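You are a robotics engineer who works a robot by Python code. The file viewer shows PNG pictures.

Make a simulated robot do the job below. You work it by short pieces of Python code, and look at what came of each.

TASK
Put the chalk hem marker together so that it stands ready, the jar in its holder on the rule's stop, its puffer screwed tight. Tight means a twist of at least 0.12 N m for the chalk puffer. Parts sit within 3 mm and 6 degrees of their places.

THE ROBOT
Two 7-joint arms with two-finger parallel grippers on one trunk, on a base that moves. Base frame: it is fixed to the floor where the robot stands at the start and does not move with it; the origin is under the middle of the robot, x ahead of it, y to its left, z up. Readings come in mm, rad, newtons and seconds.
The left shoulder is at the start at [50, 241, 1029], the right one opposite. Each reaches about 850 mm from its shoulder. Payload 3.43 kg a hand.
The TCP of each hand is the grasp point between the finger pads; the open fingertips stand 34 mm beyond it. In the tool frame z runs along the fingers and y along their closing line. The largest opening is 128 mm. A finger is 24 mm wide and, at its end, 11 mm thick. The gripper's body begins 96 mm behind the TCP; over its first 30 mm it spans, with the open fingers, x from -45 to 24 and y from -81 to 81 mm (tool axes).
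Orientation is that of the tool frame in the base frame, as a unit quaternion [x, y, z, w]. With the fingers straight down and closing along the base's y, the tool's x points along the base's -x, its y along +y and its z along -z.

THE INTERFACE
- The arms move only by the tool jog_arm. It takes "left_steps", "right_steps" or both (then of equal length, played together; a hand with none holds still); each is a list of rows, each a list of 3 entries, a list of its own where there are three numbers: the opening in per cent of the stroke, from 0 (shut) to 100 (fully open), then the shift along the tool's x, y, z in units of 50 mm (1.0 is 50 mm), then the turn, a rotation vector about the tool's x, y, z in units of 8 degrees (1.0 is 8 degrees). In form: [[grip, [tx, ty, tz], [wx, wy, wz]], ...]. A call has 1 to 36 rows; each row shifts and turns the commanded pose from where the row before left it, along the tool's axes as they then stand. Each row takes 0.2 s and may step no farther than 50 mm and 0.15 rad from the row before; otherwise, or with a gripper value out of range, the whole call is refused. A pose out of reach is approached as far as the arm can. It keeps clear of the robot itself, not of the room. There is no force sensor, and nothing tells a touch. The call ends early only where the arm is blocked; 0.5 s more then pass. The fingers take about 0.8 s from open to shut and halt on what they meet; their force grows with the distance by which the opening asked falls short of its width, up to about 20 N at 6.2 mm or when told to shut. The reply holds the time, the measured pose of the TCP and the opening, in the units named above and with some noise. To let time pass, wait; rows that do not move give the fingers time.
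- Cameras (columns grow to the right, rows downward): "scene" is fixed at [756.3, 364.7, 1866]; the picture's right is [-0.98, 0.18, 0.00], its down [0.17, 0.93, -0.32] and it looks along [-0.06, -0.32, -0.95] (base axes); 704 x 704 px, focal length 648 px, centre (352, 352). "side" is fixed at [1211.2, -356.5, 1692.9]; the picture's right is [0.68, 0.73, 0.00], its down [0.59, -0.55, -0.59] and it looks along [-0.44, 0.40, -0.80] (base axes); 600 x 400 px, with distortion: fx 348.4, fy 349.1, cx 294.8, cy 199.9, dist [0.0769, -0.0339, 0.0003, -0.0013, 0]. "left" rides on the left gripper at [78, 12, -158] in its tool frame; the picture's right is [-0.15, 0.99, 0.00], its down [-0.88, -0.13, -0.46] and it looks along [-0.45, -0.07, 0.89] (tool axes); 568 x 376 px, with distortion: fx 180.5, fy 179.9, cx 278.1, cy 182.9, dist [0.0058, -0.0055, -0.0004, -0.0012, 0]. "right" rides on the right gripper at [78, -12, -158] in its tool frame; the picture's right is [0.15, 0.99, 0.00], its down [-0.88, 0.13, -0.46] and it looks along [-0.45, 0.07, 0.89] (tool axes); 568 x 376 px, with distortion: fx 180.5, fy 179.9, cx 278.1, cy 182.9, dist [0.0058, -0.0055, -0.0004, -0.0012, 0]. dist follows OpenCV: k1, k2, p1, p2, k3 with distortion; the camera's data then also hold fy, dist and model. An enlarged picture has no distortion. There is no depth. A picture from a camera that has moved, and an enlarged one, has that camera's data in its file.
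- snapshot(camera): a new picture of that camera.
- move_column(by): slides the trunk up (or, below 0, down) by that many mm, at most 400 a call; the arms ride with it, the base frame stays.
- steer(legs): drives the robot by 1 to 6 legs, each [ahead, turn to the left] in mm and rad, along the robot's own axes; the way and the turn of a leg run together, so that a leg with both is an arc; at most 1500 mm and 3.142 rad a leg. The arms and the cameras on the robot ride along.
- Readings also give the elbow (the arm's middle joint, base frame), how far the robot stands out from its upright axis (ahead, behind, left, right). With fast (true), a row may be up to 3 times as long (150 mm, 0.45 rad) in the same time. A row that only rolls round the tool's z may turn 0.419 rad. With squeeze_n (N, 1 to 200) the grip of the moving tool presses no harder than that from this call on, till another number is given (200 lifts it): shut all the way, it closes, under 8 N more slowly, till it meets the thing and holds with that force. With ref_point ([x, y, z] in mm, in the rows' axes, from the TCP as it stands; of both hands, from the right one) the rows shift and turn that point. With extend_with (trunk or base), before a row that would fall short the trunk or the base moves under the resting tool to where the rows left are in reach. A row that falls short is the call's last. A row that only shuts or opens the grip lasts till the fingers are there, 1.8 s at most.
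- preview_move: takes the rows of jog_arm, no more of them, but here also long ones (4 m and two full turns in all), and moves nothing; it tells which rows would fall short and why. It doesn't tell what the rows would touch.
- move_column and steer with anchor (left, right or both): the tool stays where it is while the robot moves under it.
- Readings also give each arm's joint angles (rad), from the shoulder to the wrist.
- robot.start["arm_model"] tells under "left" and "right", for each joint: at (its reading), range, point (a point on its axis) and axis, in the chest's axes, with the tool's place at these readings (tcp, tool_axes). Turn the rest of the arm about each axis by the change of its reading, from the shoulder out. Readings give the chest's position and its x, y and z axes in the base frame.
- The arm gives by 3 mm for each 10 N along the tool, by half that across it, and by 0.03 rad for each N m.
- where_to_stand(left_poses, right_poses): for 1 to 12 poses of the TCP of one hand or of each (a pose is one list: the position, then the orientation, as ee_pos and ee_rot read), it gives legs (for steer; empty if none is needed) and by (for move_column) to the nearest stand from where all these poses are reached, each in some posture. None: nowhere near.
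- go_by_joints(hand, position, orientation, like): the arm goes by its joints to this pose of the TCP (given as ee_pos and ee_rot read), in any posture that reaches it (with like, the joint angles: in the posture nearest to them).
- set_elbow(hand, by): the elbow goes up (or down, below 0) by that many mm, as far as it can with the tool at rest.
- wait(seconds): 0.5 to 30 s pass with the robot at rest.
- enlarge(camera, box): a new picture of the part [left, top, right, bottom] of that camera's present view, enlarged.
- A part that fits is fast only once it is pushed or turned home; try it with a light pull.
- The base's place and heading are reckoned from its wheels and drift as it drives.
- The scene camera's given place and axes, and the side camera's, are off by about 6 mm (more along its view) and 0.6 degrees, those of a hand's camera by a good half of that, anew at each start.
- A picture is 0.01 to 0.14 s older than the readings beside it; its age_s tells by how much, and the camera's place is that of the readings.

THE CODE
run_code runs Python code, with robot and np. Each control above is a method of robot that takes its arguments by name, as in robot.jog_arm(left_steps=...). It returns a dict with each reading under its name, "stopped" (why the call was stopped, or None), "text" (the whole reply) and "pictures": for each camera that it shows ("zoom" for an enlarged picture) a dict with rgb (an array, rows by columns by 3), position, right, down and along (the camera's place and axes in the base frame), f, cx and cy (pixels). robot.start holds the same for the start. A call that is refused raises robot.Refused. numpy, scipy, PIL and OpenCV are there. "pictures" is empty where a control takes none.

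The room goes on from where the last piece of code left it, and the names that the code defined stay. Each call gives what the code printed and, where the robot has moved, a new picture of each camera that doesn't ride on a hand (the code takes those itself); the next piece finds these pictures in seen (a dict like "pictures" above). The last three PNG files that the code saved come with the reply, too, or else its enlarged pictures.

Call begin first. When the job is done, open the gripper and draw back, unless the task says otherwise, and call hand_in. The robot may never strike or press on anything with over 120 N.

Request:
begin()

```text
The code runs in /workdir/runs/start0.
clock: 0.0
left_ee_pos: [392.9, 253.7, 1107.0]
left_ee_rot: [0.0, 1.0, 0.0, 0.0]
left_gripper_width: 128.1
left_joint angles: [2.431, 0.773, -1.747, 1.536, 2.194, -2.011, 0.85]
left_elbow: [205.6, 442.9, 1206.1]
right_ee_pos: [433.1, -79.9, 1182.6]
right_ee_rot: [-0.001, 1.0, 0.001, 0.0]
right_gripper_width: 128.1
right_joint angles: [2.52, 0.115, -1.936, 0.876, -0.691, 2.011, -2.358]
right_elbow: [235.4, -260.0, 1278.9]
trunk travel left (down, up): [-200.0, 201.0]
robot x, y, heading: [-2.5, 3.6, 0.0]
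stands out: [481.0, 280.0, 511.0, 331.0]
chest position: [-0.4, -0.6, 1028.7]
chest axes: [[1.0, 0.0, 0.0], [0.0, 1.0, 0.0], [0.0, 0.0, 1.0]]
at 0 s; pictures: scene, side
```

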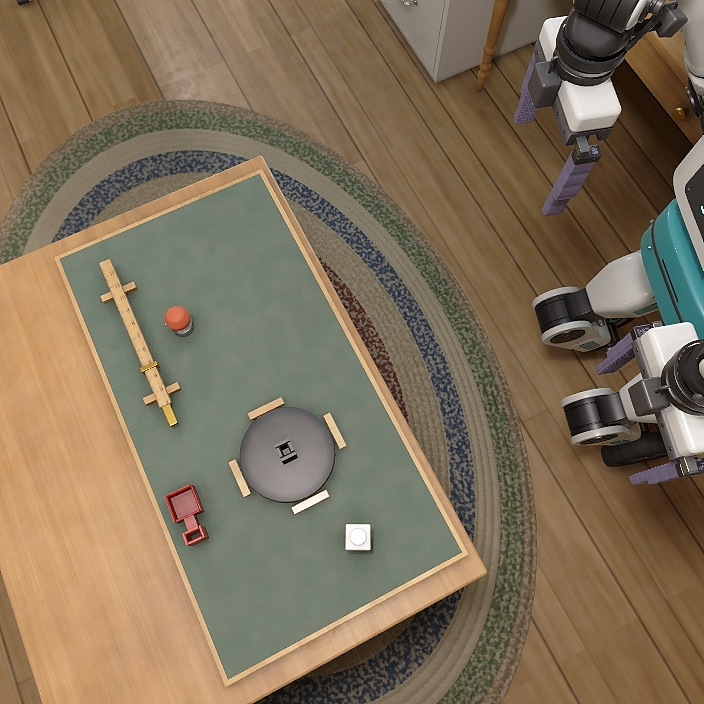

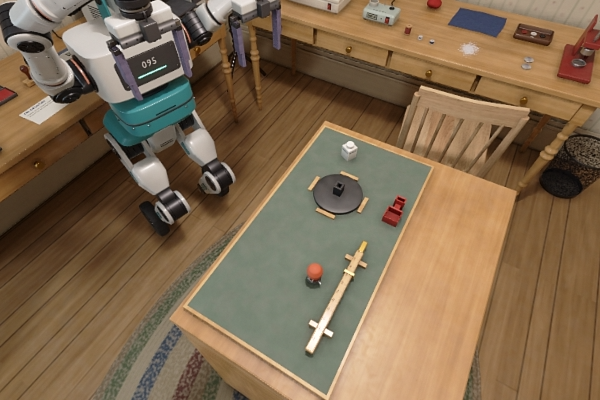

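```python
print(robot.start.keys())
print(robot.start['arm_model'])
for k,v in robot.start['pictures'].items():
    print(k,{a:b for a,b in v.items() if a!='rgb'})
from PIL import Image
def zoom(cam,box,name=None):
    r=robot.enlarge(camera=cam,box=box)
    p=r['pictures']['zoom']
    if name: Image.fromarray(p['rgb']).save(name+'.png')
    return p
z1=zoom('scene',[80,250,260,430],'a')
z2=zoom('scene',[220,385,360,525],'b')
z3=zoom('scene',[135,465,245,575],'c')
print({a:b for a,b in z1.items() if a!='rgb'}, z1['rgb'].shape)
```

```text
dict_keys(['stopped', 'text', 'clock', 'left_ee_pos', 'left_ee_rot', 'left_gripper_width', 'left_joint angles', 'left_elbow', 'right_ee_pos', 'right_ee_rot', 'right_gripper_width', 'right_joint angles', 'right_elbow', 'trunk travel left (down, up)', 'robot x, y, heading', 'stands out', 'chest position', 'chest axes', 'pictures', 'arm_model'])
{'left': {'at': [2.43037, 0.77301, -1.74673, 1.53502, 2.19388, -2.0101, 0.8505], 'range': [[-1.15192, 2.96706], [-0.40143, 2.56563], [-2.56563, 2.56563], [0.03491, 2.51327], [-2.86234, 2.86234], [-2.00713, 2.00713], [-3.00197, 3.00197]], 'point': [[50.0, 176.8, 0.0], [50.0, 241.2, 0.0], [93.5, 306.1, 50.4], [206.5, 443.5, 176.2], [272.8, 392.8, 227.7], [394.7, 254.2, 314.5], [394.7, 254.1, 259.5]], 'axis': [[0.0, -1.0, 0.0], [-0.7576, 0.0, 0.6527], [-0.4672, -0.6983, -0.5423], [0.6661, 0.1253, -0.7353], [-0.5977, 0.6794, -0.4257], [-0.751, -0.6603, 0.0007], [0.0002, 0.0008, 1.0]], 'slides': [False, False, False, False, False, False, False], 'tcp': [394.7, 254.0, 78.5], 'tool_axes': [[-1.0, -0.0009, 0.0002], [-0.0009, 1.0, -0.0008], [-0.0002, -0.0008, -1.0]]}, 'right': {'at': [2.52078, 0.11589, -1.93522, 0.87633, -0.6908, 2.00992, -2.35742], 'range': [[-1.15192, 2.96706], [-0.40143, 2.56563], [-2.56563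, 2.56563], [0.03491, 2.51327], [-2.86234, 2.86234], [-2.00713, 2.00713], [-3.00197, 3.00197]], 'point': [[50.0, -176.7, 0.0], [50.0, -241.1, 0.0], [103.7, -251.9, 75.1], [236.2, -258.5, 248.1], [302.0, -210.8, 302.9], [432.8, -80.4, 389.6], [432.8, -80.4, 334.6]], 'axis': [[0.0, -1.0, 0.0], [0.8135, 0.0, -0.5816], [0.5777, -0.1157, 0.808], [-0.736, 0.3541, 0.577], [0.6408, 0.6391, 0.4253], [-0.7063, 0.7079, 0.0004], [-0.0001, 0.0004, -1.0]], 'slides': [False, False, False, False, False, False, False], 'tcp': [432.7, -80.3, 153.6], 'tool_axes': [[-1.0, -0.0001, 0.0001], [-0.0001, 1.0, 0.0004], [-0.0001, 0.0004, -1.0]]}}
scene {'position': array([ 756.3,  364.7, 1866. ]), 'right': array([-0.9842,  0.1771,  0.    ]), 'down': array([ 0.1676,  0.9318, -0.3221]), 'along': array([-0.057 , -0.317 , -0.9467]), 'f': 647.7, 'cx': 352.0, 'cy': 352.0, 'age_s': 0.086}
right {'position': array([ 354.6,  -91.6, 1340.6]), 'right': array([-1.471e-01,  9.891e-01,  2.000e-04]), 'down': array([0.8804, 0.1308, 0.4558]), 'along': array([ 0.4509,  0.0672, -0.8901]), 'f': 180.5, 'cx': 278.1, 'cy': 182.9, 'fy': 179.9, 'dist': array([ 0.0058, -0.0055, -0.0004, -0.0012,  0.    ]), 'model': 'radial', 'age_s': 0.032}
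left {'position': array([ 316.4,  265.8, 1265.5]), 'right': array([1.462e-01, 9.893e-01, 4.000e-04]), 'down': array([ 0.8806, -0.1303,  0.4554]), 'along': array([ 0.4506, -0.0662, -0.8903]), 'f': 180.5, 'cx': 278.1, 'cy': 182.9, 'fy': 179.9, 'dist': array([ 0.0058, -0.0055, -0.0004, -0.0012,  0.    ]), 'model': 'radial', 'age_s': 0.02}
side {'position': array([1211.2, -356.5, 1692.9]), 'right': array([0.6803, 0.733 , 0.    ]), 'down': array([ 0.5896, -0.5471, -0.5942]), 'along': array([-0.4355,  0.4042, -0.8043]), 'f': 348.4, 'cx': 294.8, 'cy': 199.9, 'fy': 349.1, 'dist': array([ 0.0769, -0.0339,  0.0003, -0.0013,  0.    ]), 'model': 'radial', 'age_s': 0.11}
{'position': array([ 756.3,  364.7, 1866. ]), 'right': array([-0.9842,  0.1771,  0.    ]), 'down': array([ 0.1676,  0.9318, -0.3221]), 'along': array([-0.057 , -0.317 , -0.9467]), 'f': 2533.3, 'cx': 1063.8, 'cy': 398.9, 'age_s': 0.086} (704, 704, 3)
at 0 s; pictures: a.png, b.png, c.png
```

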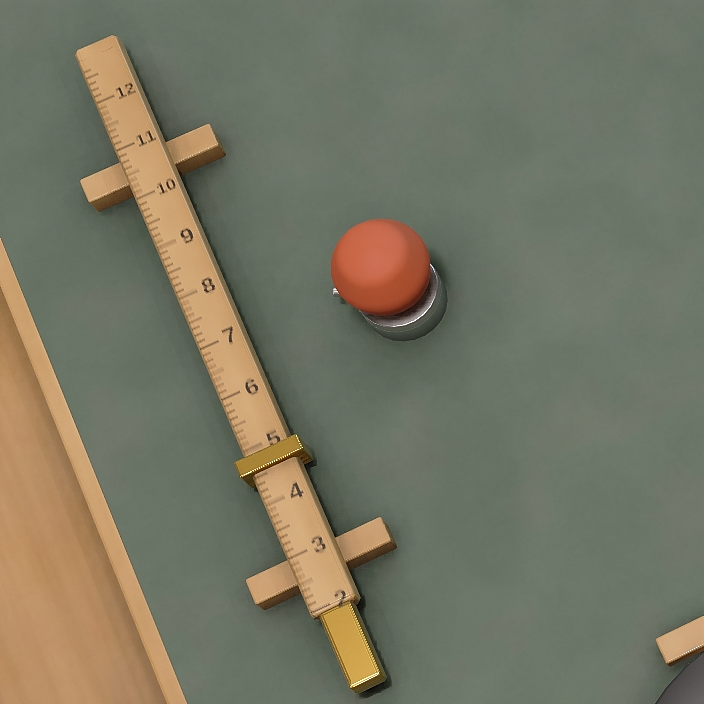

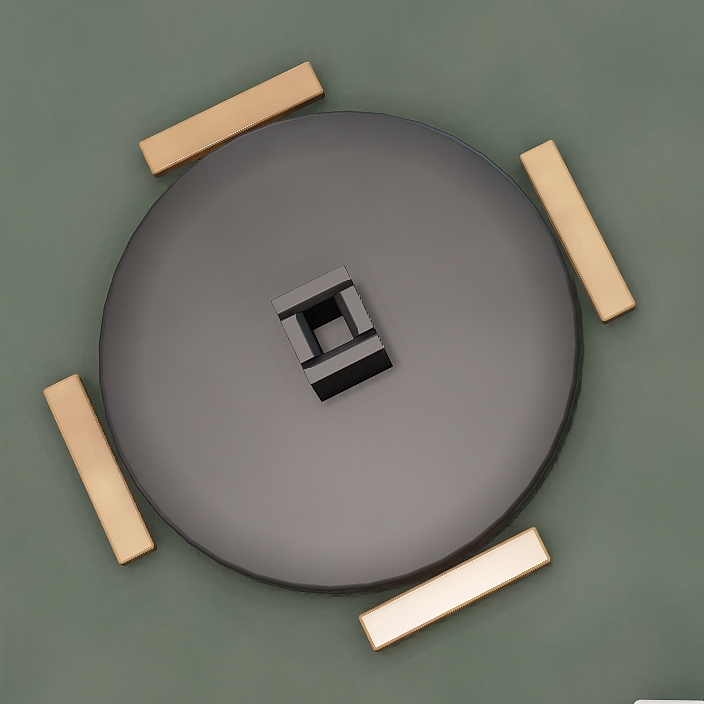

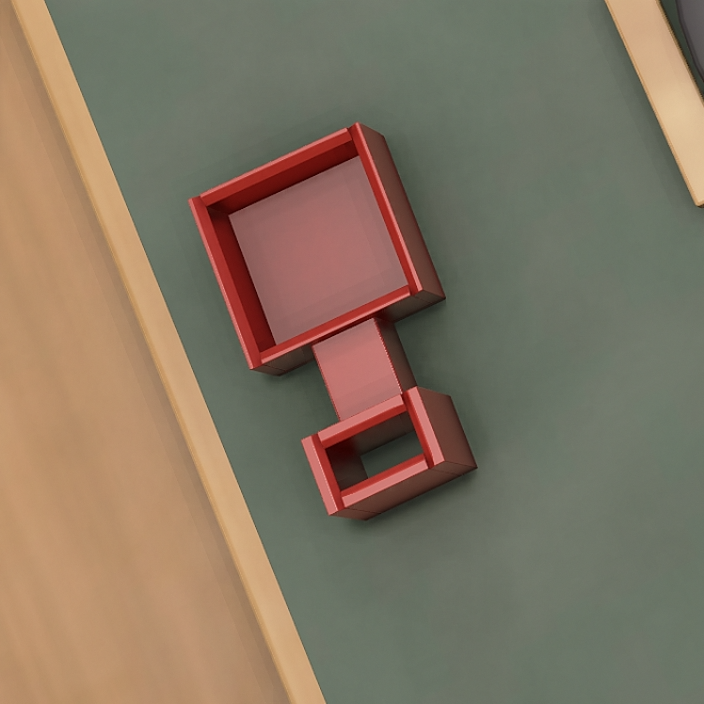

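```python
z4=zoom('scene',[320,500,396,576],'a')
z5=zoom('side',[280,230,390,360],'b')
z6=zoom('side',[300,130,420,240],'c')
```

```text
at 0 s; pictures: a.png, b.png, c.png
```

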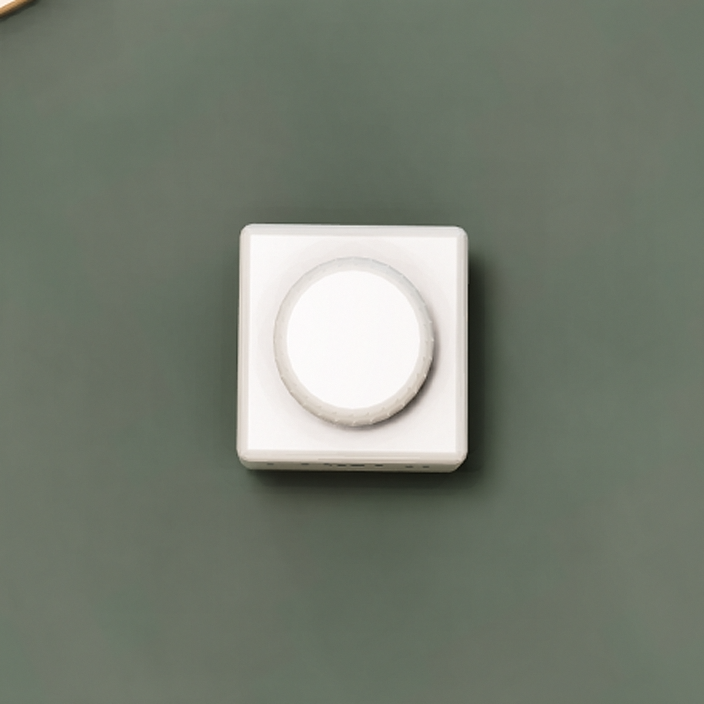

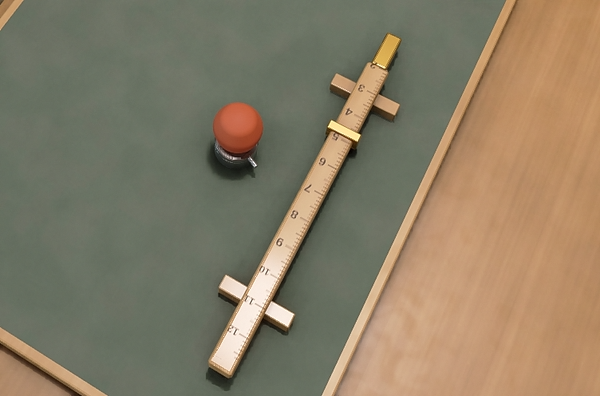

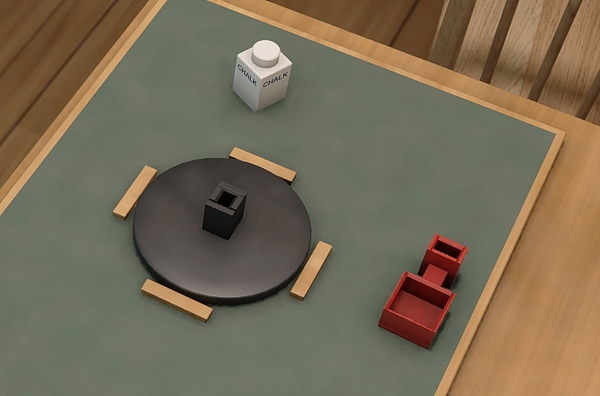

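```python
import cv2
from scipy.spatial.transform import Rotation as Rot
np.set_printoptions(precision=2,suppress=True,linewidth=150)
def ray(p,uv):
    u,v=uv
    fx=p['f']; fy=p.get('fy',fx)
    if p.get('dist') is not None:
        K=np.array([[fx,0,p['cx']],[0,fy,p['cy']],[0,0,1.]])
        x,y=cv2.undistortPoints(np.array([[[u,v]]],float),K,np.array(p['dist'],float))[0,0]
    else:
        x,y=(u-p['cx'])/fx,(v-p['cy'])/fy
    d=np.array(p['right'])*x+np.array(p['down'])*y+np.array(p['along'])
    return np.array(p['position'],float),d/np.linalg.norm(d)
def onz(p,uv,z):
    o,d=ray(p,uv); return o+d*(z-o[2])/d[2]
def tri(*obs):
    A=np.zeros((3,3));b=np.zeros(3);R=[]
    for p,uv in obs:
        o,d=ray(p,uv);M=np.eye(3)-np.outer(d,d);A+=M;b+=M@o;R.append((o,M))
    X=np.linalg.solve(A,b)
    return X,[round(float(np.linalg.norm(M@(X-o))),1) for o,M in R]
def proj(p,X):
    X=np.atleast_2d(np.array(X,float))-np.array(p['position'])
    c=np.stack([X@np.array(p['right']),X@np.array(p['down']),X@np.array(p['along'])],1)
    fx=p['f']; fy=p.get('fy',fx)
    K=np.array([[fx,0,p['cx']],[0,fy,p['cy']],[0,0,1.]])
    dist=np.array(p['dist'],float) if p.get('dist') is not None else np.zeros(5)
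    uv,_=cv2.projectPoints(c,np.zeros(3),np.zeros(3),K,dist)
    return uv.reshape(-1,2)
S=robot.start['pictures']['scene'];D=robot.start['pictures']['side']
print('mat corners')
for a,b in [((262,170),(183,307)),((55,257),(331,400)),((468,555),(326,122)),((227,686),(433,165))]:
    print(tri((S,a),(D,b)))
print('table corners')
for a,b in [((262,156),(169,319)),((486,573),(326,121))]:
    print(tri((S,a),(D,b)))
print('socket top',tri((z2,(327,324)),(z6,(227,196))))
print('jar top',tri((z4,(353,340)),(z6,(265,49))))
print('tenon end',tri((z1,(368,680)),(z5,(394,36))))
print('rule top',tri((z1,(97,44)),(z5,(220,368))))
print('stop',tri((z1,(269,452)),(z5,(344,129))))
print('bulb',tri((z1,(381,267)),(z5,(238,127))))
print('sleeve',tri((z3,(373,452)),(z6,(448,246))))
print('cup',tri((z3,(305,246)),(z6,(418,303))))
```

```text
mat corners
(array([ 798.78, -352.9 ,  842.56]), [4.6, 4.6])
(array([1178.81, -233.46,  854.11]), [7.5, 7.5])
(array([585.06, 372.29, 863.32]), [2.0, 2.0])
(array([956.  , 482.42, 854.54]), [0.3, 0.3])
table corners
(array([ 794.99, -392.63,  829.65]), [4.4, 4.4])
(array([559.09, 402.42, 833.58]), [1.8, 1.8])
socket top (array([826.38, 175.96, 897.12]), [2.3, 2.3])
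jar top (array([740.04, 319.3 , 904.17]), [1.0, 1.0])
tenon end (array([994.16, 100.09, 869.22]), [2.9, 2.9])
rule top (array([1085.92, -202.31,  869.67]), [4.1, 4.1])
stop (array([1024.28,   -0.24,  875.84]), [3.3, 3.3])
bulb (array([968.42, -67.32, 889.8 ]), [3.2, 3.2])
sleeve (array([976.67, 274.81, 886.33]), [1.9, 1.9])
cup (array([990.75, 223.93, 871.5 ]), [1.6, 1.6])
at 0 s; pictures: none, as the robot has not moved
```

```python
def save(p,name,scale=1):
    im=Image.fromarray(p['rgb'])
    if scale!=1: im=im.resize((int(im.width*scale),int(im.height*scale)),Image.BICUBIC)
    im.save(name+'.png')
r=robot.snapshot(camera='left');print(r.keys());save(r['pictures']['left'],'a',2)
r=robot.snapshot(camera='right');save(r['pictures']['right'],'b',2)
print(r['text'])
print(tri((S,(540,310)),(D,(176,205))),tri((S,(567,415)),(D,(222,178))))
print(tri((S,(676,175)),(D,(133,100))))
```

```text
dict_keys(['stopped', 'text', 'taken', 'pictures'])
taken
(array([ 219.01, -130.62,  462.68]), [1.6, 1.6]) (array([212.77, 115.07, 435.86]), [7.2, 7.2])
(array([ 168.36, -112.62,  985.49]), [21.4, 21.4])
at 0 s; pictures: a.png, b.png
```

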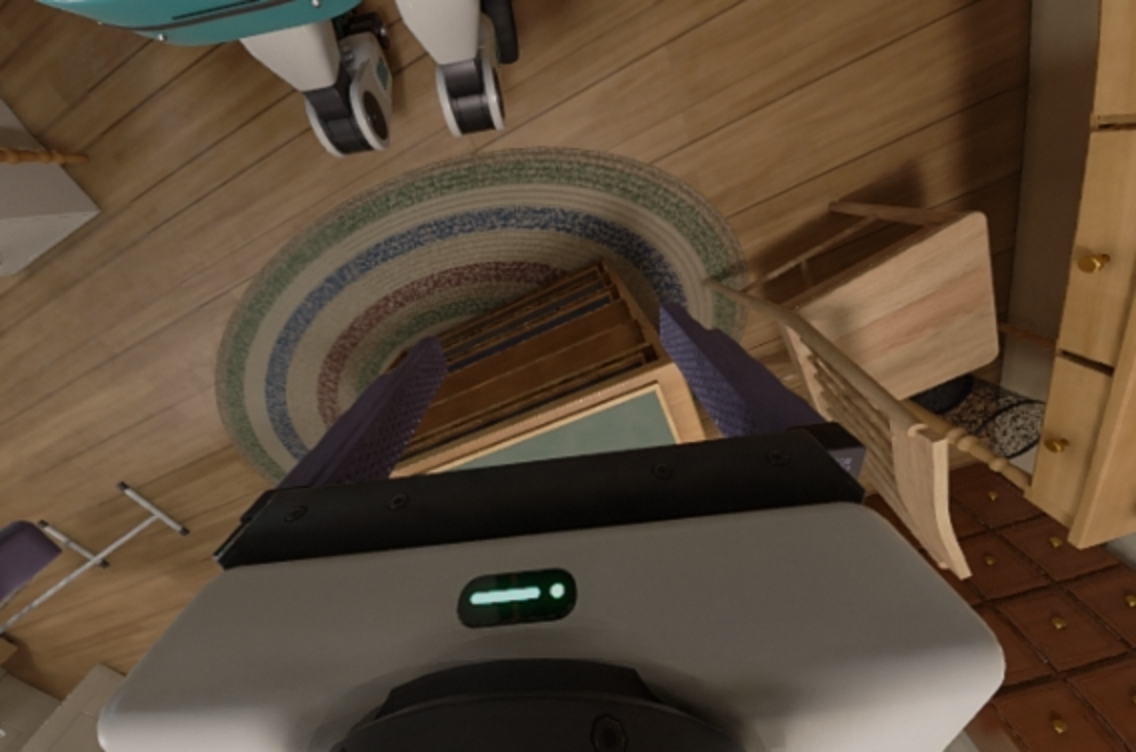

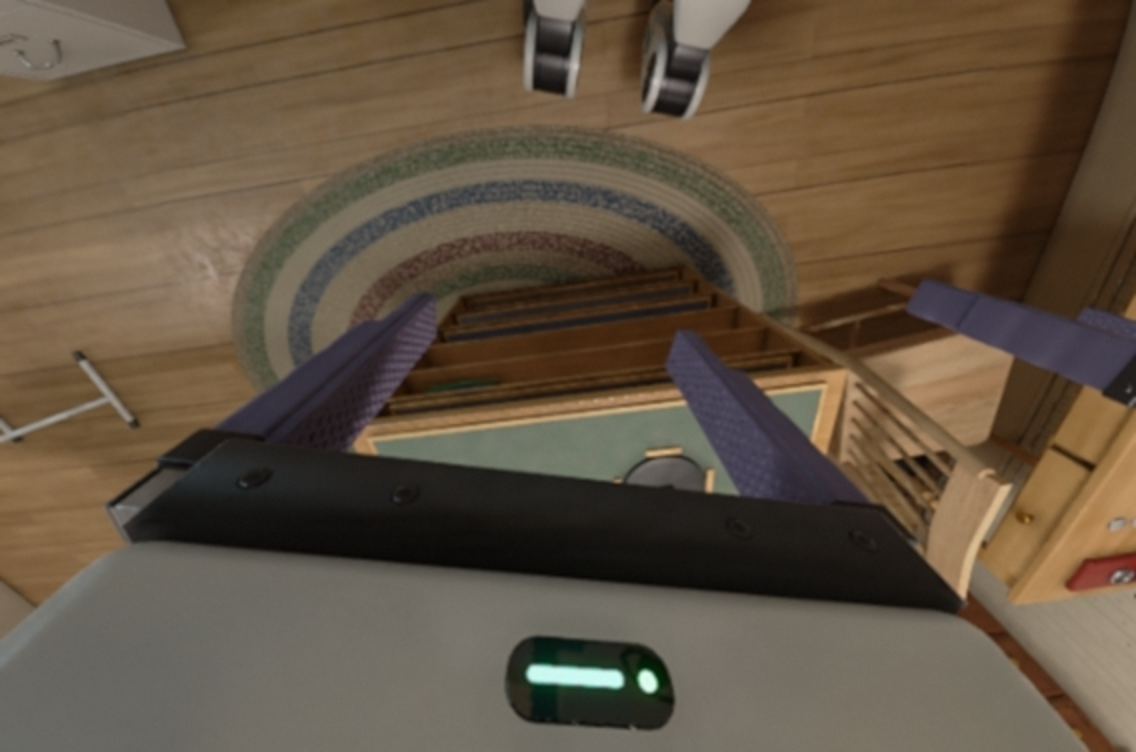

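```python
L0=robot.start['pictures']['left'];R0=robot.start['pictures']['right']
n_=np.array([0.9586,0.285,0]);t_=np.array([-0.285,0.9586,0])
for X in [onz(L0,(300,130),0),onz(R0,(341.5,133.5),0),onz(R0,(231,149),0),tri((L0,(300,130)),(R0,(341.5,133.5)))[0],tri((L0,(329,191)),(R0,(415,192)))[0]]:
    print(X,X@n_,X@t_)
r=robot.move_column(by=120);print(r['text'])
r=robot.snapshot(camera='left');L1=r['pictures']['left'];save(L1,'a',2)
r=robot.snapshot(camera='right');R1=r['pictures']['right'];save(R1,'b',2)
```

```text
[575.37 379.72   0.  ] 659.7660382726318 200.0184668949462
[562.74 408.72   0.  ] 655.9250413843981 231.42232078115956
[ 799.08 -387.01    0.  ] 655.7055250045248 -598.7237724107522
[549.6  369.31 108.01] 632.0977024850349 197.3893554477888
[564.64 362.3  862.46] 644.52150345471 186.37999685212773
clock: 2.0
left_ee_pos: [395.2, 254.9, 1226.4]
left_ee_rot: [-0.001, 1.0, 0.0, -0.001]
left_gripper_width: 128.1
left_joint angles: [2.429, 0.775, -1.747, 1.538, 2.192, -2.009, 0.852]
left_elbow: [207.0, 442.2, 1324.9]
right_ee_pos: [432.5, -82.0, 1300.6]
right_ee_rot: [-0.001, 1.0, 0.001, 0.0]
right_gripper_width: 128.1
right_joint angles: [2.522, 0.12, -1.937, 0.885, -0.689, 2.005, -2.354]
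right_elbow: [237.0, -260.4, 1397.4]
trunk travel left (down, up): [-320.0, 81.0]
robot x, y, heading: [-2.5, 3.6, 0.0]
stands out: [481.0, 280.0, 511.0, 333.0]
chest position: [-0.8, -0.2, 1149.5]
chest axes: [[1.0, 0.0, -0.0002], [0.0, 1.0, 0.0], [0.0002, 0.0, 1.0]]
at 2 s; pictures: scene, side, a.png, b.png
```

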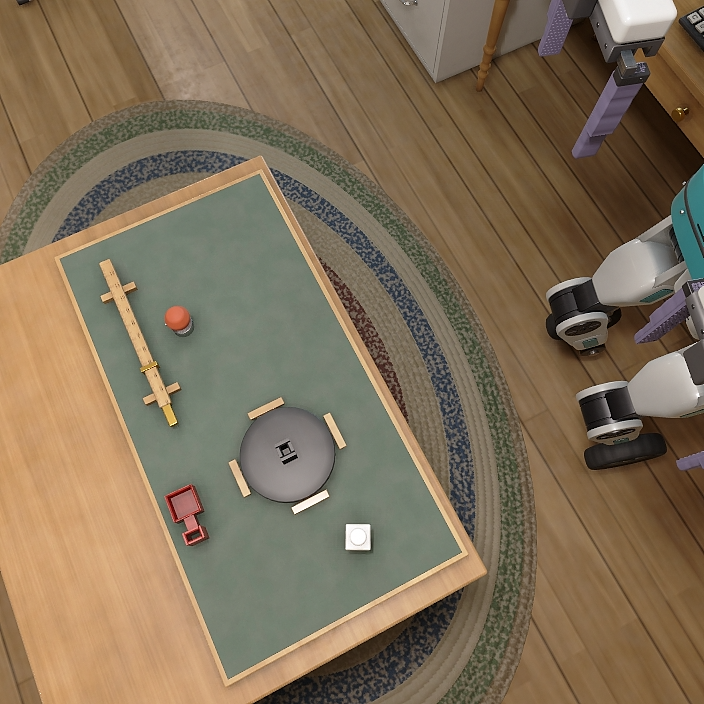

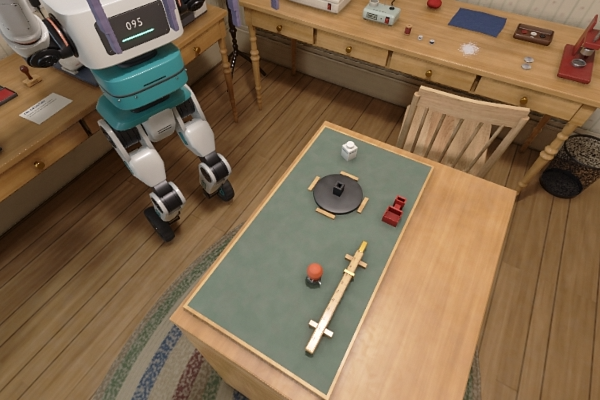

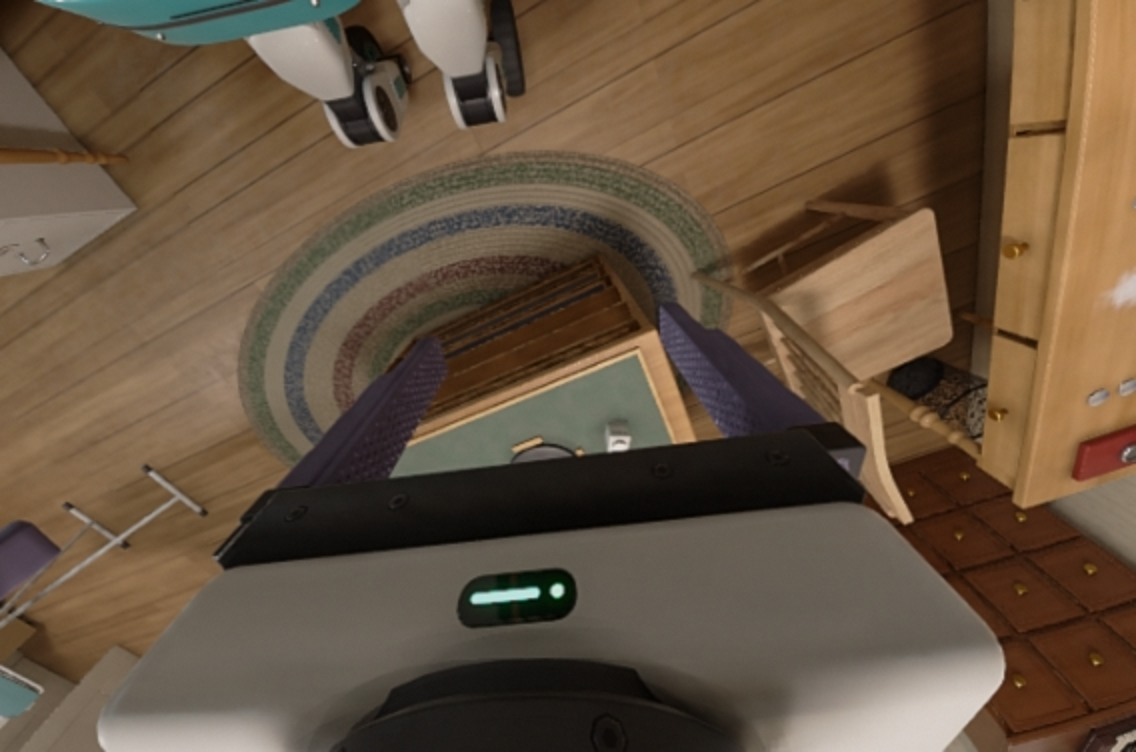

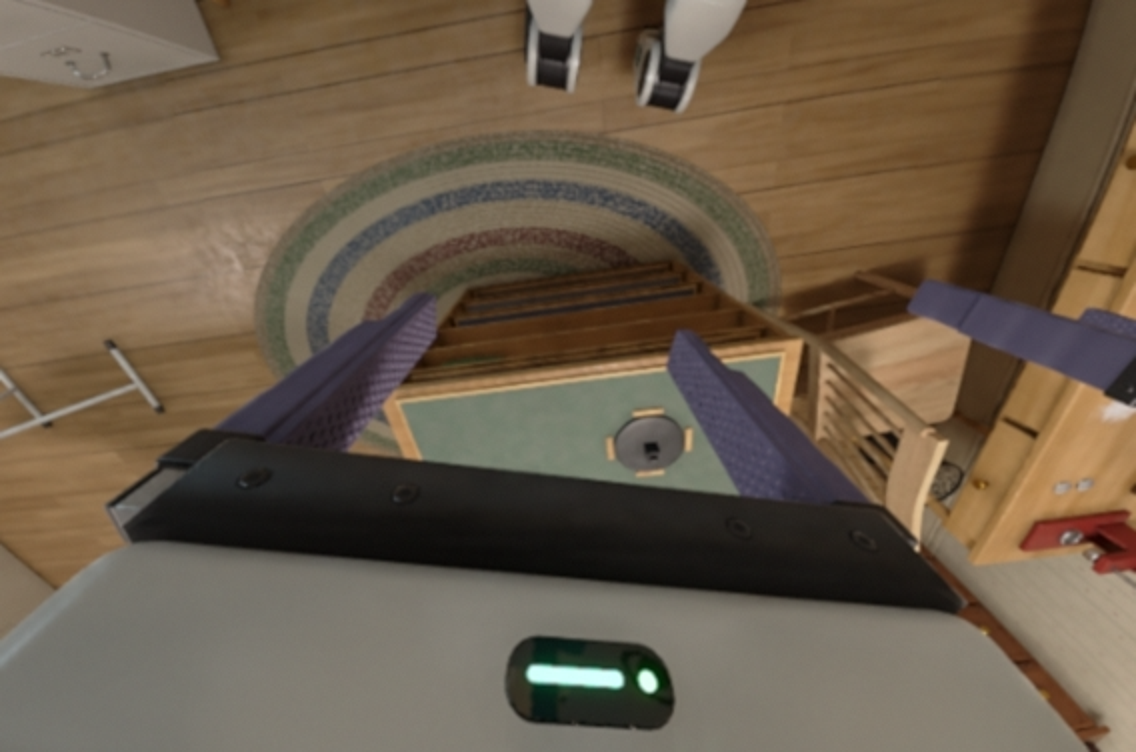

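```python
S1=seen['scene'];D1=seen['side']
print(tri((S1,(551,305)),(D1,(175,203))),tri((S1,(578,408)),(D1,(221,175))))
print(tri((L1,(178,73)),(R1,(276,45))),tri((L1,(241,63)),(R1,(332,54))))
def Rz(a): return Rot.from_euler('z',a,degrees=True)
Rdown=Rot.from_quat([0,1,0,0])
def pose(p,R): return list(map(float,p))+list(map(float,R.as_quat()))
H=16.5
lp=[pose([985,250,880],Rz(H)*Rdown),pose([826,176,1230],Rz(H)*Rdown),pose([740,319,890],Rz(H)*Rdown)]
rp=[pose([1040,-50,880],Rz(H+90)*Rdown),pose([968,-67,880],Rz(H)*Rdown)]
print(robot.where_to_stand(left_poses=lp,right_poses=rp)['text'])
```

```text
(array([ 198.02, -132.06,  463.2 ]), [7.0, 7.0]) (array([198.06, 112.52, 451.84]), [2.0, 2.0])
(array([ 193.63, -122.05,  540.87]), [4.0, 4.0]) (array([184.49, 126.03, 487.88]), [9.0, 9.0])
legs: None
by: None
at 2 s; pictures: scene, side
```

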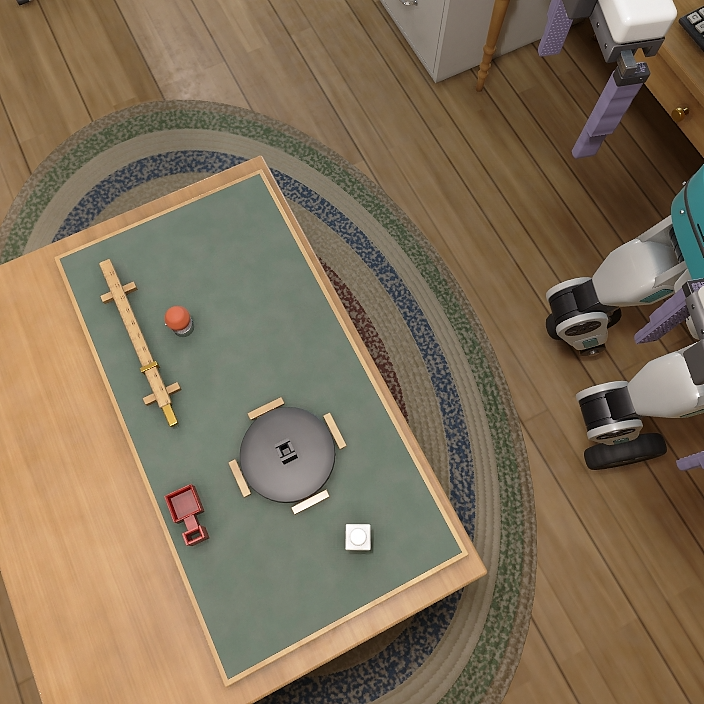

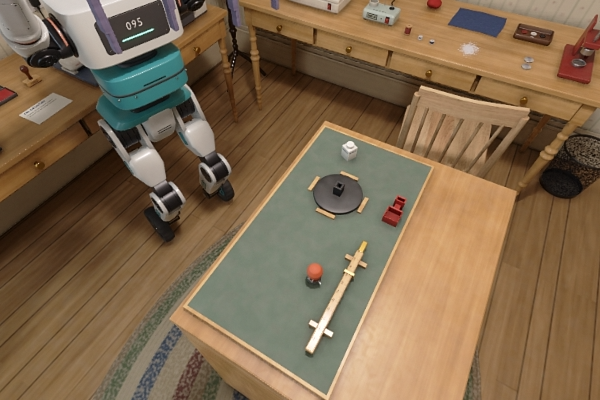

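```python
tgt=380*n_[:2]-125*t_[:2]
W=tgt-100*n_[:2]
p0=np.array([-2.5+70,3.6])
d=W-p0;h=np.arctan2(d[1],d[0]);print(tgt,W,np.degrees(h),np.linalg.norm(d))
r=robot.steer(legs=[[70,0],[0,float(h)],[float(np.linalg.norm(d)),0],[0,float(np.radians(16.5)-h)]])
print(r['text'])
```

```text
[399.89 -11.53] [304.03 -40.03] -10.44992260686909 240.52234971827465
clock: 6.5
left_ee_pos: [619.5, 308.6, 1226.8]
left_ee_rot: [-0.139, 0.99, -0.001, 0.0]
left_gripper_width: 128.1
left_joint angles: [2.428, 0.773, -1.744, 1.536, 2.192, -2.009, 0.852]
left_elbow: [387.3, 437.7, 1323.7]
right_ee_pos: [748.3, -3.6, 1302.8]
right_ee_rot: [-0.139, 0.99, 0.002, 0.0]
right_gripper_width: 128.1
right_joint angles: [2.52, 0.119, -1.936, 0.88, -0.691, 2.009, -2.356]
right_elbow: [609.6, -227.0, 1398.8]
trunk travel left (down, up): [-320.0, 81.0]
robot x, y, heading: [311.2, -44.6, 0.279]
stands out: [481.0, 280.0, 510.0, 333.0]
chest position: [308.8, -43.9, 1148.9]
chest axes: [[0.9615, 0.275, -0.0001], [-0.275, 0.9615, 0.0005], [0.0002, -0.0005, 1.0]]
at 6 s; pictures: scene, side
```

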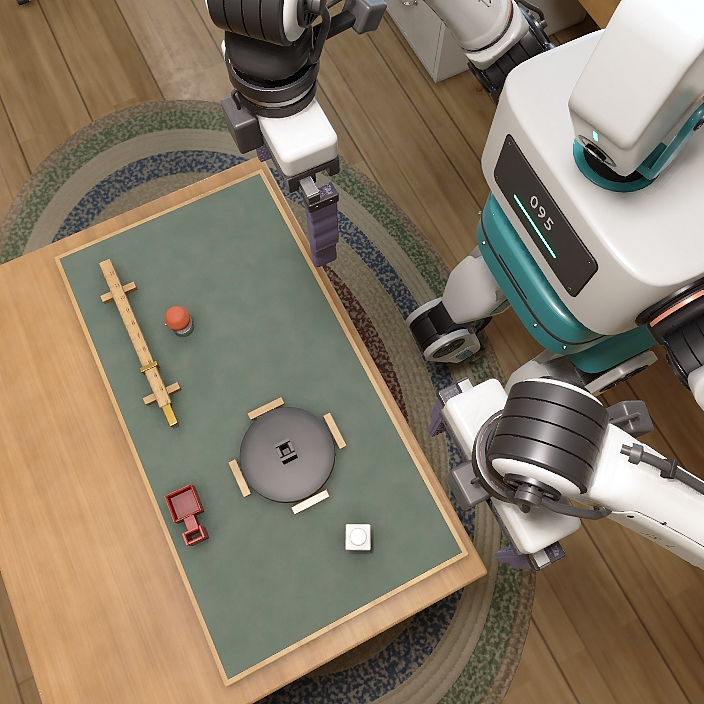

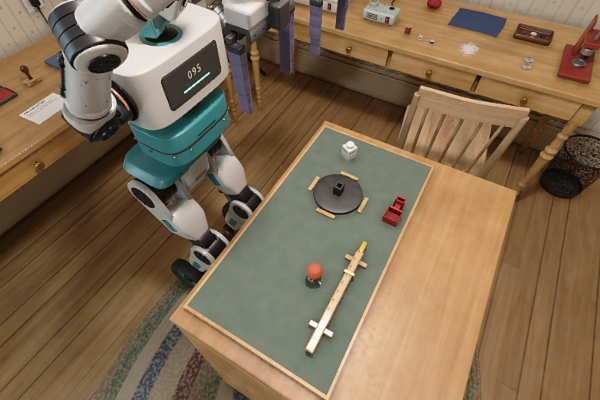

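```python
st=r
def snap(c):
    return robot.snapshot(camera=c)['pictures'][c]
L2=snap('left');R2=snap('right');save(L2,'a',2);save(R2,'b',2)
AM=robot.start['arm_model']
def fk(side,q,full=False):
    m=AM[side];Rm=np.eye(3);t=np.zeros(3);pts=[];axs=[]
    for i in range(7):
        a=np.array(m['axis'][i]);a/=np.linalg.norm(a);p=np.array(m['point'][i])
        pts.append(Rm@p+t);axs.append(Rm@a)
        Ri=Rot.from_rotvec(a*(q[i]-m['at'][i])).as_matrix()
        t=Rm@(p-Ri@p)+t;Rm=Rm@Ri
    P=Rm@np.array(m['tcp'])+t;Rt=Rm@np.array(m['tool_axes']).T
    return (P,Rt,np.array(pts),np.array(axs)) if full else (P,Rt)
def chest(st): return np.array(st['chest position']),np.array(st['chest axes']).T
for s in ['left','right']:
    c,C=chest(st);P,Rt=fk(s,st[s+'_joint angles']);print(c+C@P,st[s+'_ee_pos'],Rot.from_matrix(C@Rt).as_quat())
```

```text
[ 618.95  308.53 1227.16] [619.5, 308.6, 1226.8] [-0.14  0.99 -0.    0.  ]
[ 747.42   -3.07 1301.68] [748.3, -3.6, 1302.8] [-0.14  0.99  0.   -0.  ]
at 6 s; pictures: a.png, b.png
```

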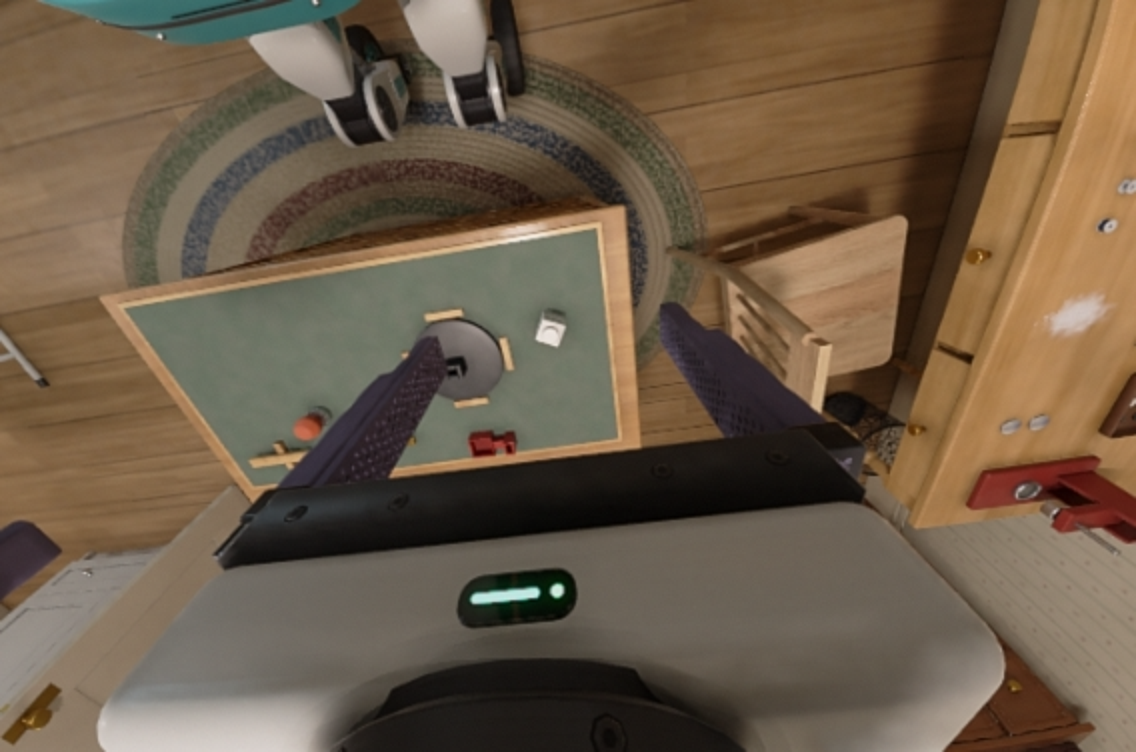

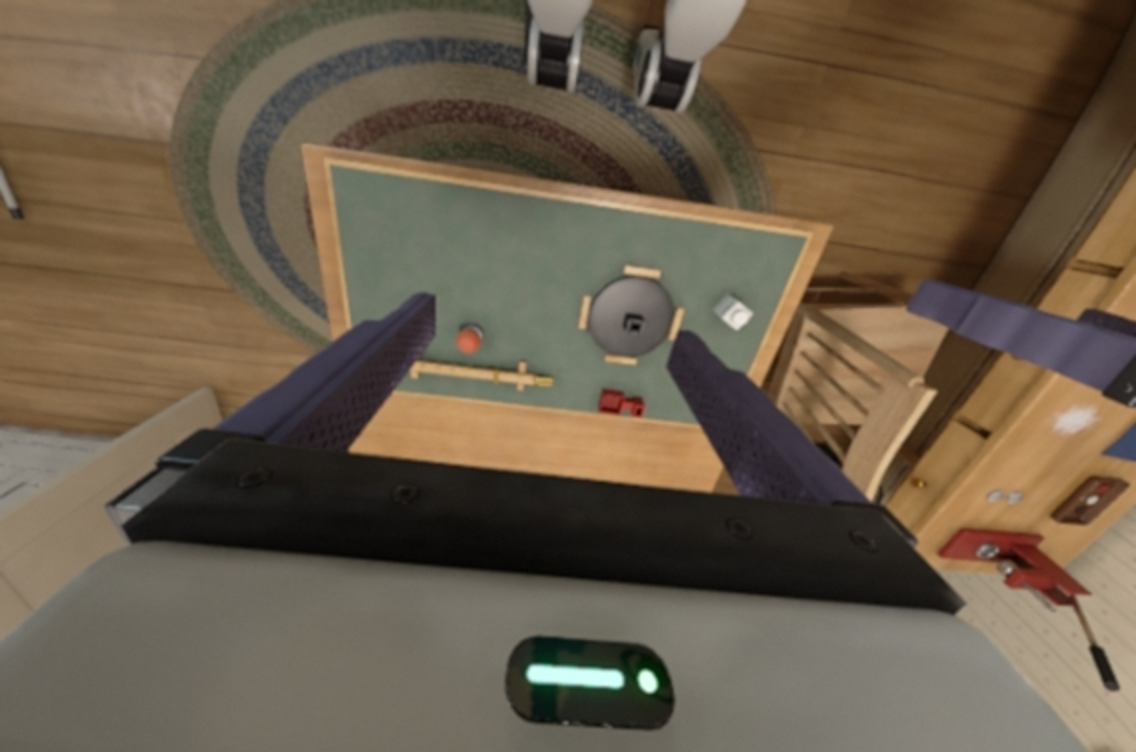

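```python
for a,b in [((100,298),(303,145)),((626,206),(832,226)),((123,304),(326,161)),((601,225),(812,233))]:
    X,e=tri((L2,np.array(a)/2),(R2,np.array(b)/2));print(X,e,X@n_,X@t_)
print(np.array([311.2,-44.6,0])@n_,np.array([311.2,-44.6,0])@t_)
```

```text
[ 793.49 -391.42  832.16] [5.9, 5.9] 649.0831417862522 -601.3602485547449
[556.18 397.39 842.72] [3.4, 3.4] 646.4071591001161 222.43185388094656
[ 799.93 -357.93  832.18] [4.9, 4.9] 664.808500709233 -571.0899842569363
[581.97 364.93 860.01] [5.0, 5.0] 661.8814282479592 183.95946221524173
285.60532 -131.44556
at 6 s; pictures: none, as the robot has not moved
```

```python
st=robot.steer(legs=[[95,0]]);print(st['text'])
from scipy.optimize import least_squares
def ik(side,Pw,Rw,q0,st_=None,dc=np.zeros(3)):
    c,C=chest(st_ or st);c=c+dc
    Pl=C.T@(np.array(Pw)-c);Rl=C.T@Rw.as_matrix()
    rg=np.array(AM[side]['range']);lo=rg[:,0]+0.02;hi=rg[:,1]-0.02
    q0=np.clip(q0,lo+1e-3,hi-1e-3)
    def f(q):
        P,Rt=fk(side,q)
        return np.r_[(P-Pl),200*Rot.from_matrix(Rl.T@Rt).as_rotvec(),0.3*(q-q0)]
    s=least_squares(f,q0,bounds=(lo,hi),max_nfev=60)
    return s.x,np.linalg.norm(s.fun[:6])
def cur(side,s=None):
    s=s or st
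    return np.array(s[side+'_ee_pos']),Rot.from_quat(s[side+'_ee_rot'])
def rows_between(P0,R0_,P1,R1_,g,step=25,astep=0.12,n=None):
    rv=(R0_.inv()*R1_).as_rotvec()
    if n is None: n=int(max(1,np.ceil(np.linalg.norm(P1-P0)/step),np.ceil(np.linalg.norm(rv)/astep)))
    rows=[];R=R0_
    for i in range(n):
        dp=R.inv().apply((P1-P0)/n)
        rows.append([float(g),list(map(float,dp/50)),list(map(float,np.degrees(rv/n)/8))])
        R=R*Rot.from_rotvec(rv/n)
    return rows
G={'left':100,'right':100}
def tool(yaw,tilt=0,roll=0):
    # yaw: heading (deg, table frame) of tool -x when fingers are down; tilt>0 swings fingertips toward that heading
    return Rz(H+yaw)*Rot.from_euler('y',-tilt,degrees=True)*Rdown*Rz(roll)
def TW(x,y,z): return x*n_+y*t_+np.array([0,0,z])
def WT(P): P=np.array(P);return np.array([P@n_,P@t_,P[2]])
print(tool(0,45).as_matrix())
```

```text
clock: 11.1
left_ee_pos: [700.9, 331.7, 1226.7]
left_ee_rot: [-0.139, 0.99, -0.001, 0.0]
left_gripper_width: 128.1
left_joint angles: [2.428, 0.773, -1.744, 1.536, 2.192, -2.011, 0.852]
left_elbow: [468.1, 462.3, 1326.0]
right_ee_pos: [829.2, 21.7, 1301.8]
right_ee_rot: [-0.14, 0.99, 0.001, 0.0]
right_gripper_width: 128.1
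right_joint angles: [2.52, 0.117, -1.936, 0.88, -0.691, 2.009, -2.356]
right_elbow: [689.9, -201.9, 1396.6]
trunk travel left (down, up): [-320.0, 81.0]
robot x, y, heading: [390.3, -22.9, 0.278]
stands out: [481.0, 280.0, 511.0, 332.0]
chest position: [390.4, -21.7, 1149.4]
chest axes: [[0.9613, 0.2754, 0.0], [-0.2754, 0.9613, 0.0], [0.0, 0.0, 1.0]]
stopped in leg 1: the robot was blocked (the scanner: something stands in the base's way); the commanded pose is now the measured one
[[-0.68 -0.28  0.68]
 [-0.2   0.96  0.2 ]
 [-0.71 -0.   -0.71]]
at 11 s; pictures: scene, side
```

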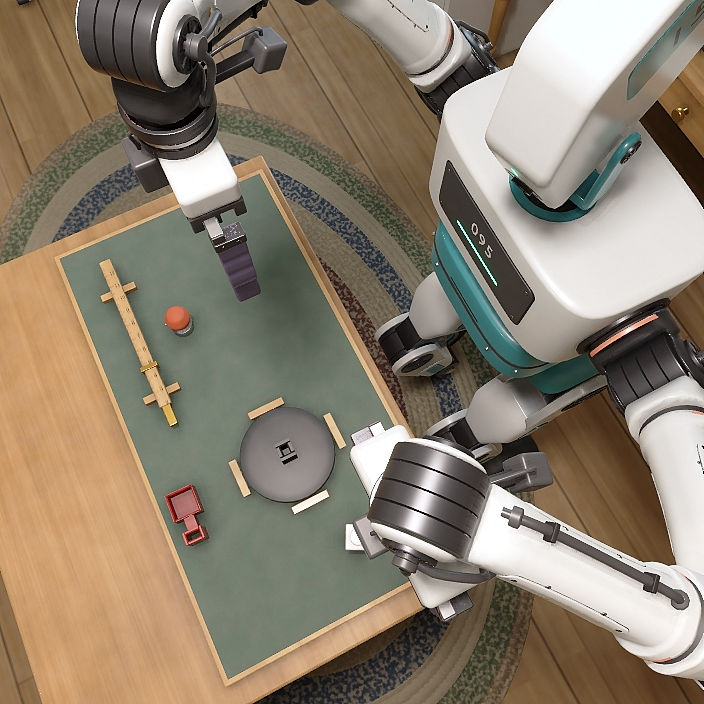

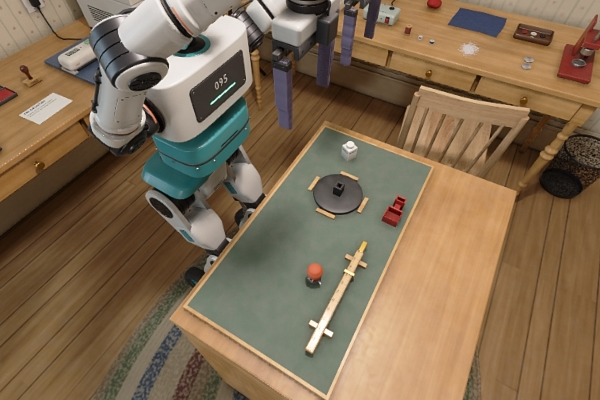

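```python
import time
CMD={s:cur(s) for s in ['left','right']}
def brief(s=None):
    s=s or st
    for k in ['left','right']:
        print(k,WT(s[k+'_ee_pos']),'w',s[k+'_gripper_width'],'q',s[k+'_joint angles'])
    if s['stopped']: print('STOPPED',s['stopped'])
def jog(side,rows,**kw):
    global st
    for i in range(0,len(rows),36):
        ch=rows[i:i+36]
        st=robot.jog_arm(**{side+'_steps':ch},**kw)
        P,R=CMD[side]
        for g,t,w in ch:
            P=P+R.apply(np.array(t)*50);R=R*Rot.from_rotvec(np.radians(np.array(w)*8))
        CMD[side]=(P,R);G[side]=ch[-1][0]
        if st['stopped']:
            print('STOPPED',st['stopped']);CMD[side]=cur(side);return False
    return True
def move(side,P,R=None,g=None,step=25,astep=0.12,n=None,**kw):
    P0,R0_=CMD[side]
    if R is None:R=R0_
    if g is None:g=G[side]
    return jog(side,rows_between(P0,R0_,np.array(P,float),R,g,step,astep,n),**kw)
def prev(side,poses):
    P0,R0_=CMD[side];rows=[]
    for P,R in poses:
        rows+=rows_between(P0,R0_,np.array(P,float),R,G[side],60,0.25);P0,R0_=np.array(P,float),R
    r=robot.preview_move(**{side+'_steps':rows[:36]});print(len(rows),r['text'])
def avg(n=6):
    global st
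    L=[]
    for i in range(n):
        st=robot.wait(seconds=0.5);L.append(st)
    out={}
    for s in ['left','right']:
        out[s]=(np.mean([x[s+'_ee_pos'] for x in L],0),Rot.from_quat([x[s+'_ee_rot'] for x in L]).mean())
        out[s+'_q']=np.mean([x[s+'_joint angles'] for x in L],0)
        out[s+'_w']=np.mean([x[s+'_gripper_width'] for x in L])
    out['all']=L
    return out
t0=time.time();a=avg(10);print(time.time()-t0)
print(np.std([x['right_ee_pos'] for x in a['all']],0),np.std([x['right_ee_rot'] for x in a['all']],0)*1000,np.std([x['right_joint angles'] for x in a['all']],0)*1000)
CMD={s:a[s] for s in ['left','right']}
prev('right',[(TW(900,-230,1000),tool(0,10))])
prev('left',[(TW(800,120,1100),tool(0,0))])
```

```text
3.848153591156006
[0. 0. 0.] [0. 0. 0. 0.] [0. 0. 0. 0. 0. 0. 0.]
6 every row is in reach
3 every row is in reach
at 16 s; pictures: scene, side
```

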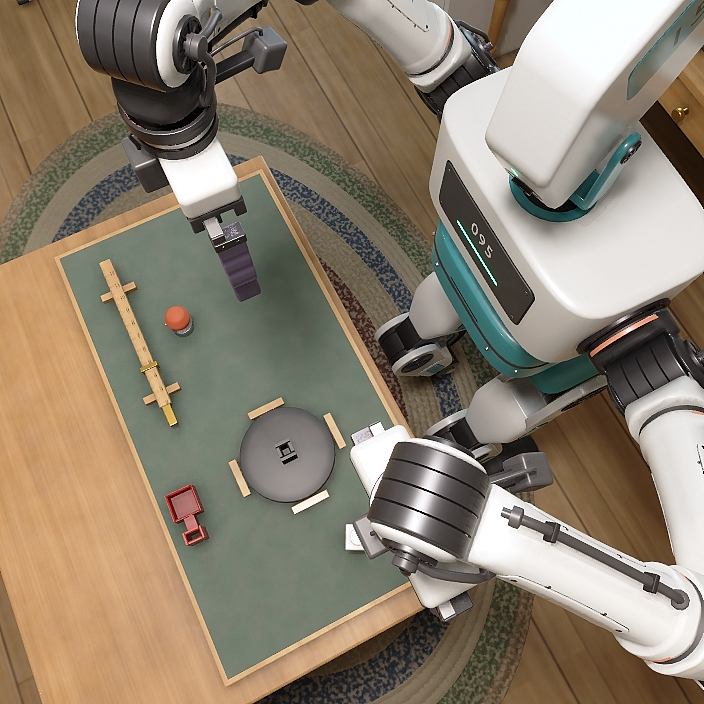

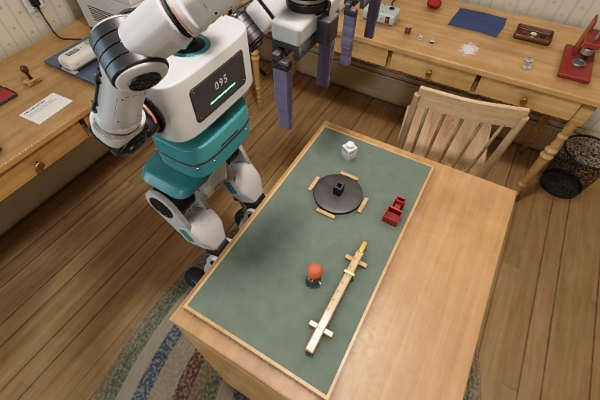

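```python
def look(cam,X,half=30,name=None):
    p=snap(cam);u,v=proj(p,X)[0]
    h,w=p['rgb'].shape[:2]
    hx=half*w/h if cam!='scene' else half
    b=[int(round(u-hx)),int(round(v-half)),int(round(u+hx)),int(round(v+half))]
    dx=max(0,-b[0])-max(0,b[2]-w);dy=max(0,-b[1])-max(0,b[3]-h)
    b=[b[0]+dx,b[1]+dy,b[2]+dx,b[3]+dy]
    z=zoom(cam,b)
    if name: save(z,name,2 if cam!='scene' else 1)
    return z
move('right',TW(950,-215,940),tool(0,10));brief()
V1=snap('right');save(V1,'a',2)
V1t=look('right',TW(981,-205,868),32,'b')
V1p=look('right',TW(909,-340,880),45,'c')
print({a:b for a,b in V1t.items() if a!='rgb'},V1t['rgb'].shape)
```

```text
left [ 766.32  118.24 1226.7 ] w 128.1 q [2.428, 0.773, -1.745, 1.536, 2.192, -2.009, 0.852]
right [ 949.27 -215.66  940.2 ] w 128.1 q [1.988, 0.175, -2.213, 1.248, -1.107, 1.115, -2.271]
{'position': array([ 876.1,   22.6, 1081.3]), 'right': array([-0.42,  0.91, -0.03]), 'down': array([0.72, 0.35, 0.6 ]), 'along': array([ 0.55,  0.23, -0.8 ]), 'f': 1057.7, 'cx': 246.1, 'cy': 263.8, 'age_s': 0.04} (377, 568, 3)
at 20 s; pictures: scene, side, a.png, b.png, c.png
```

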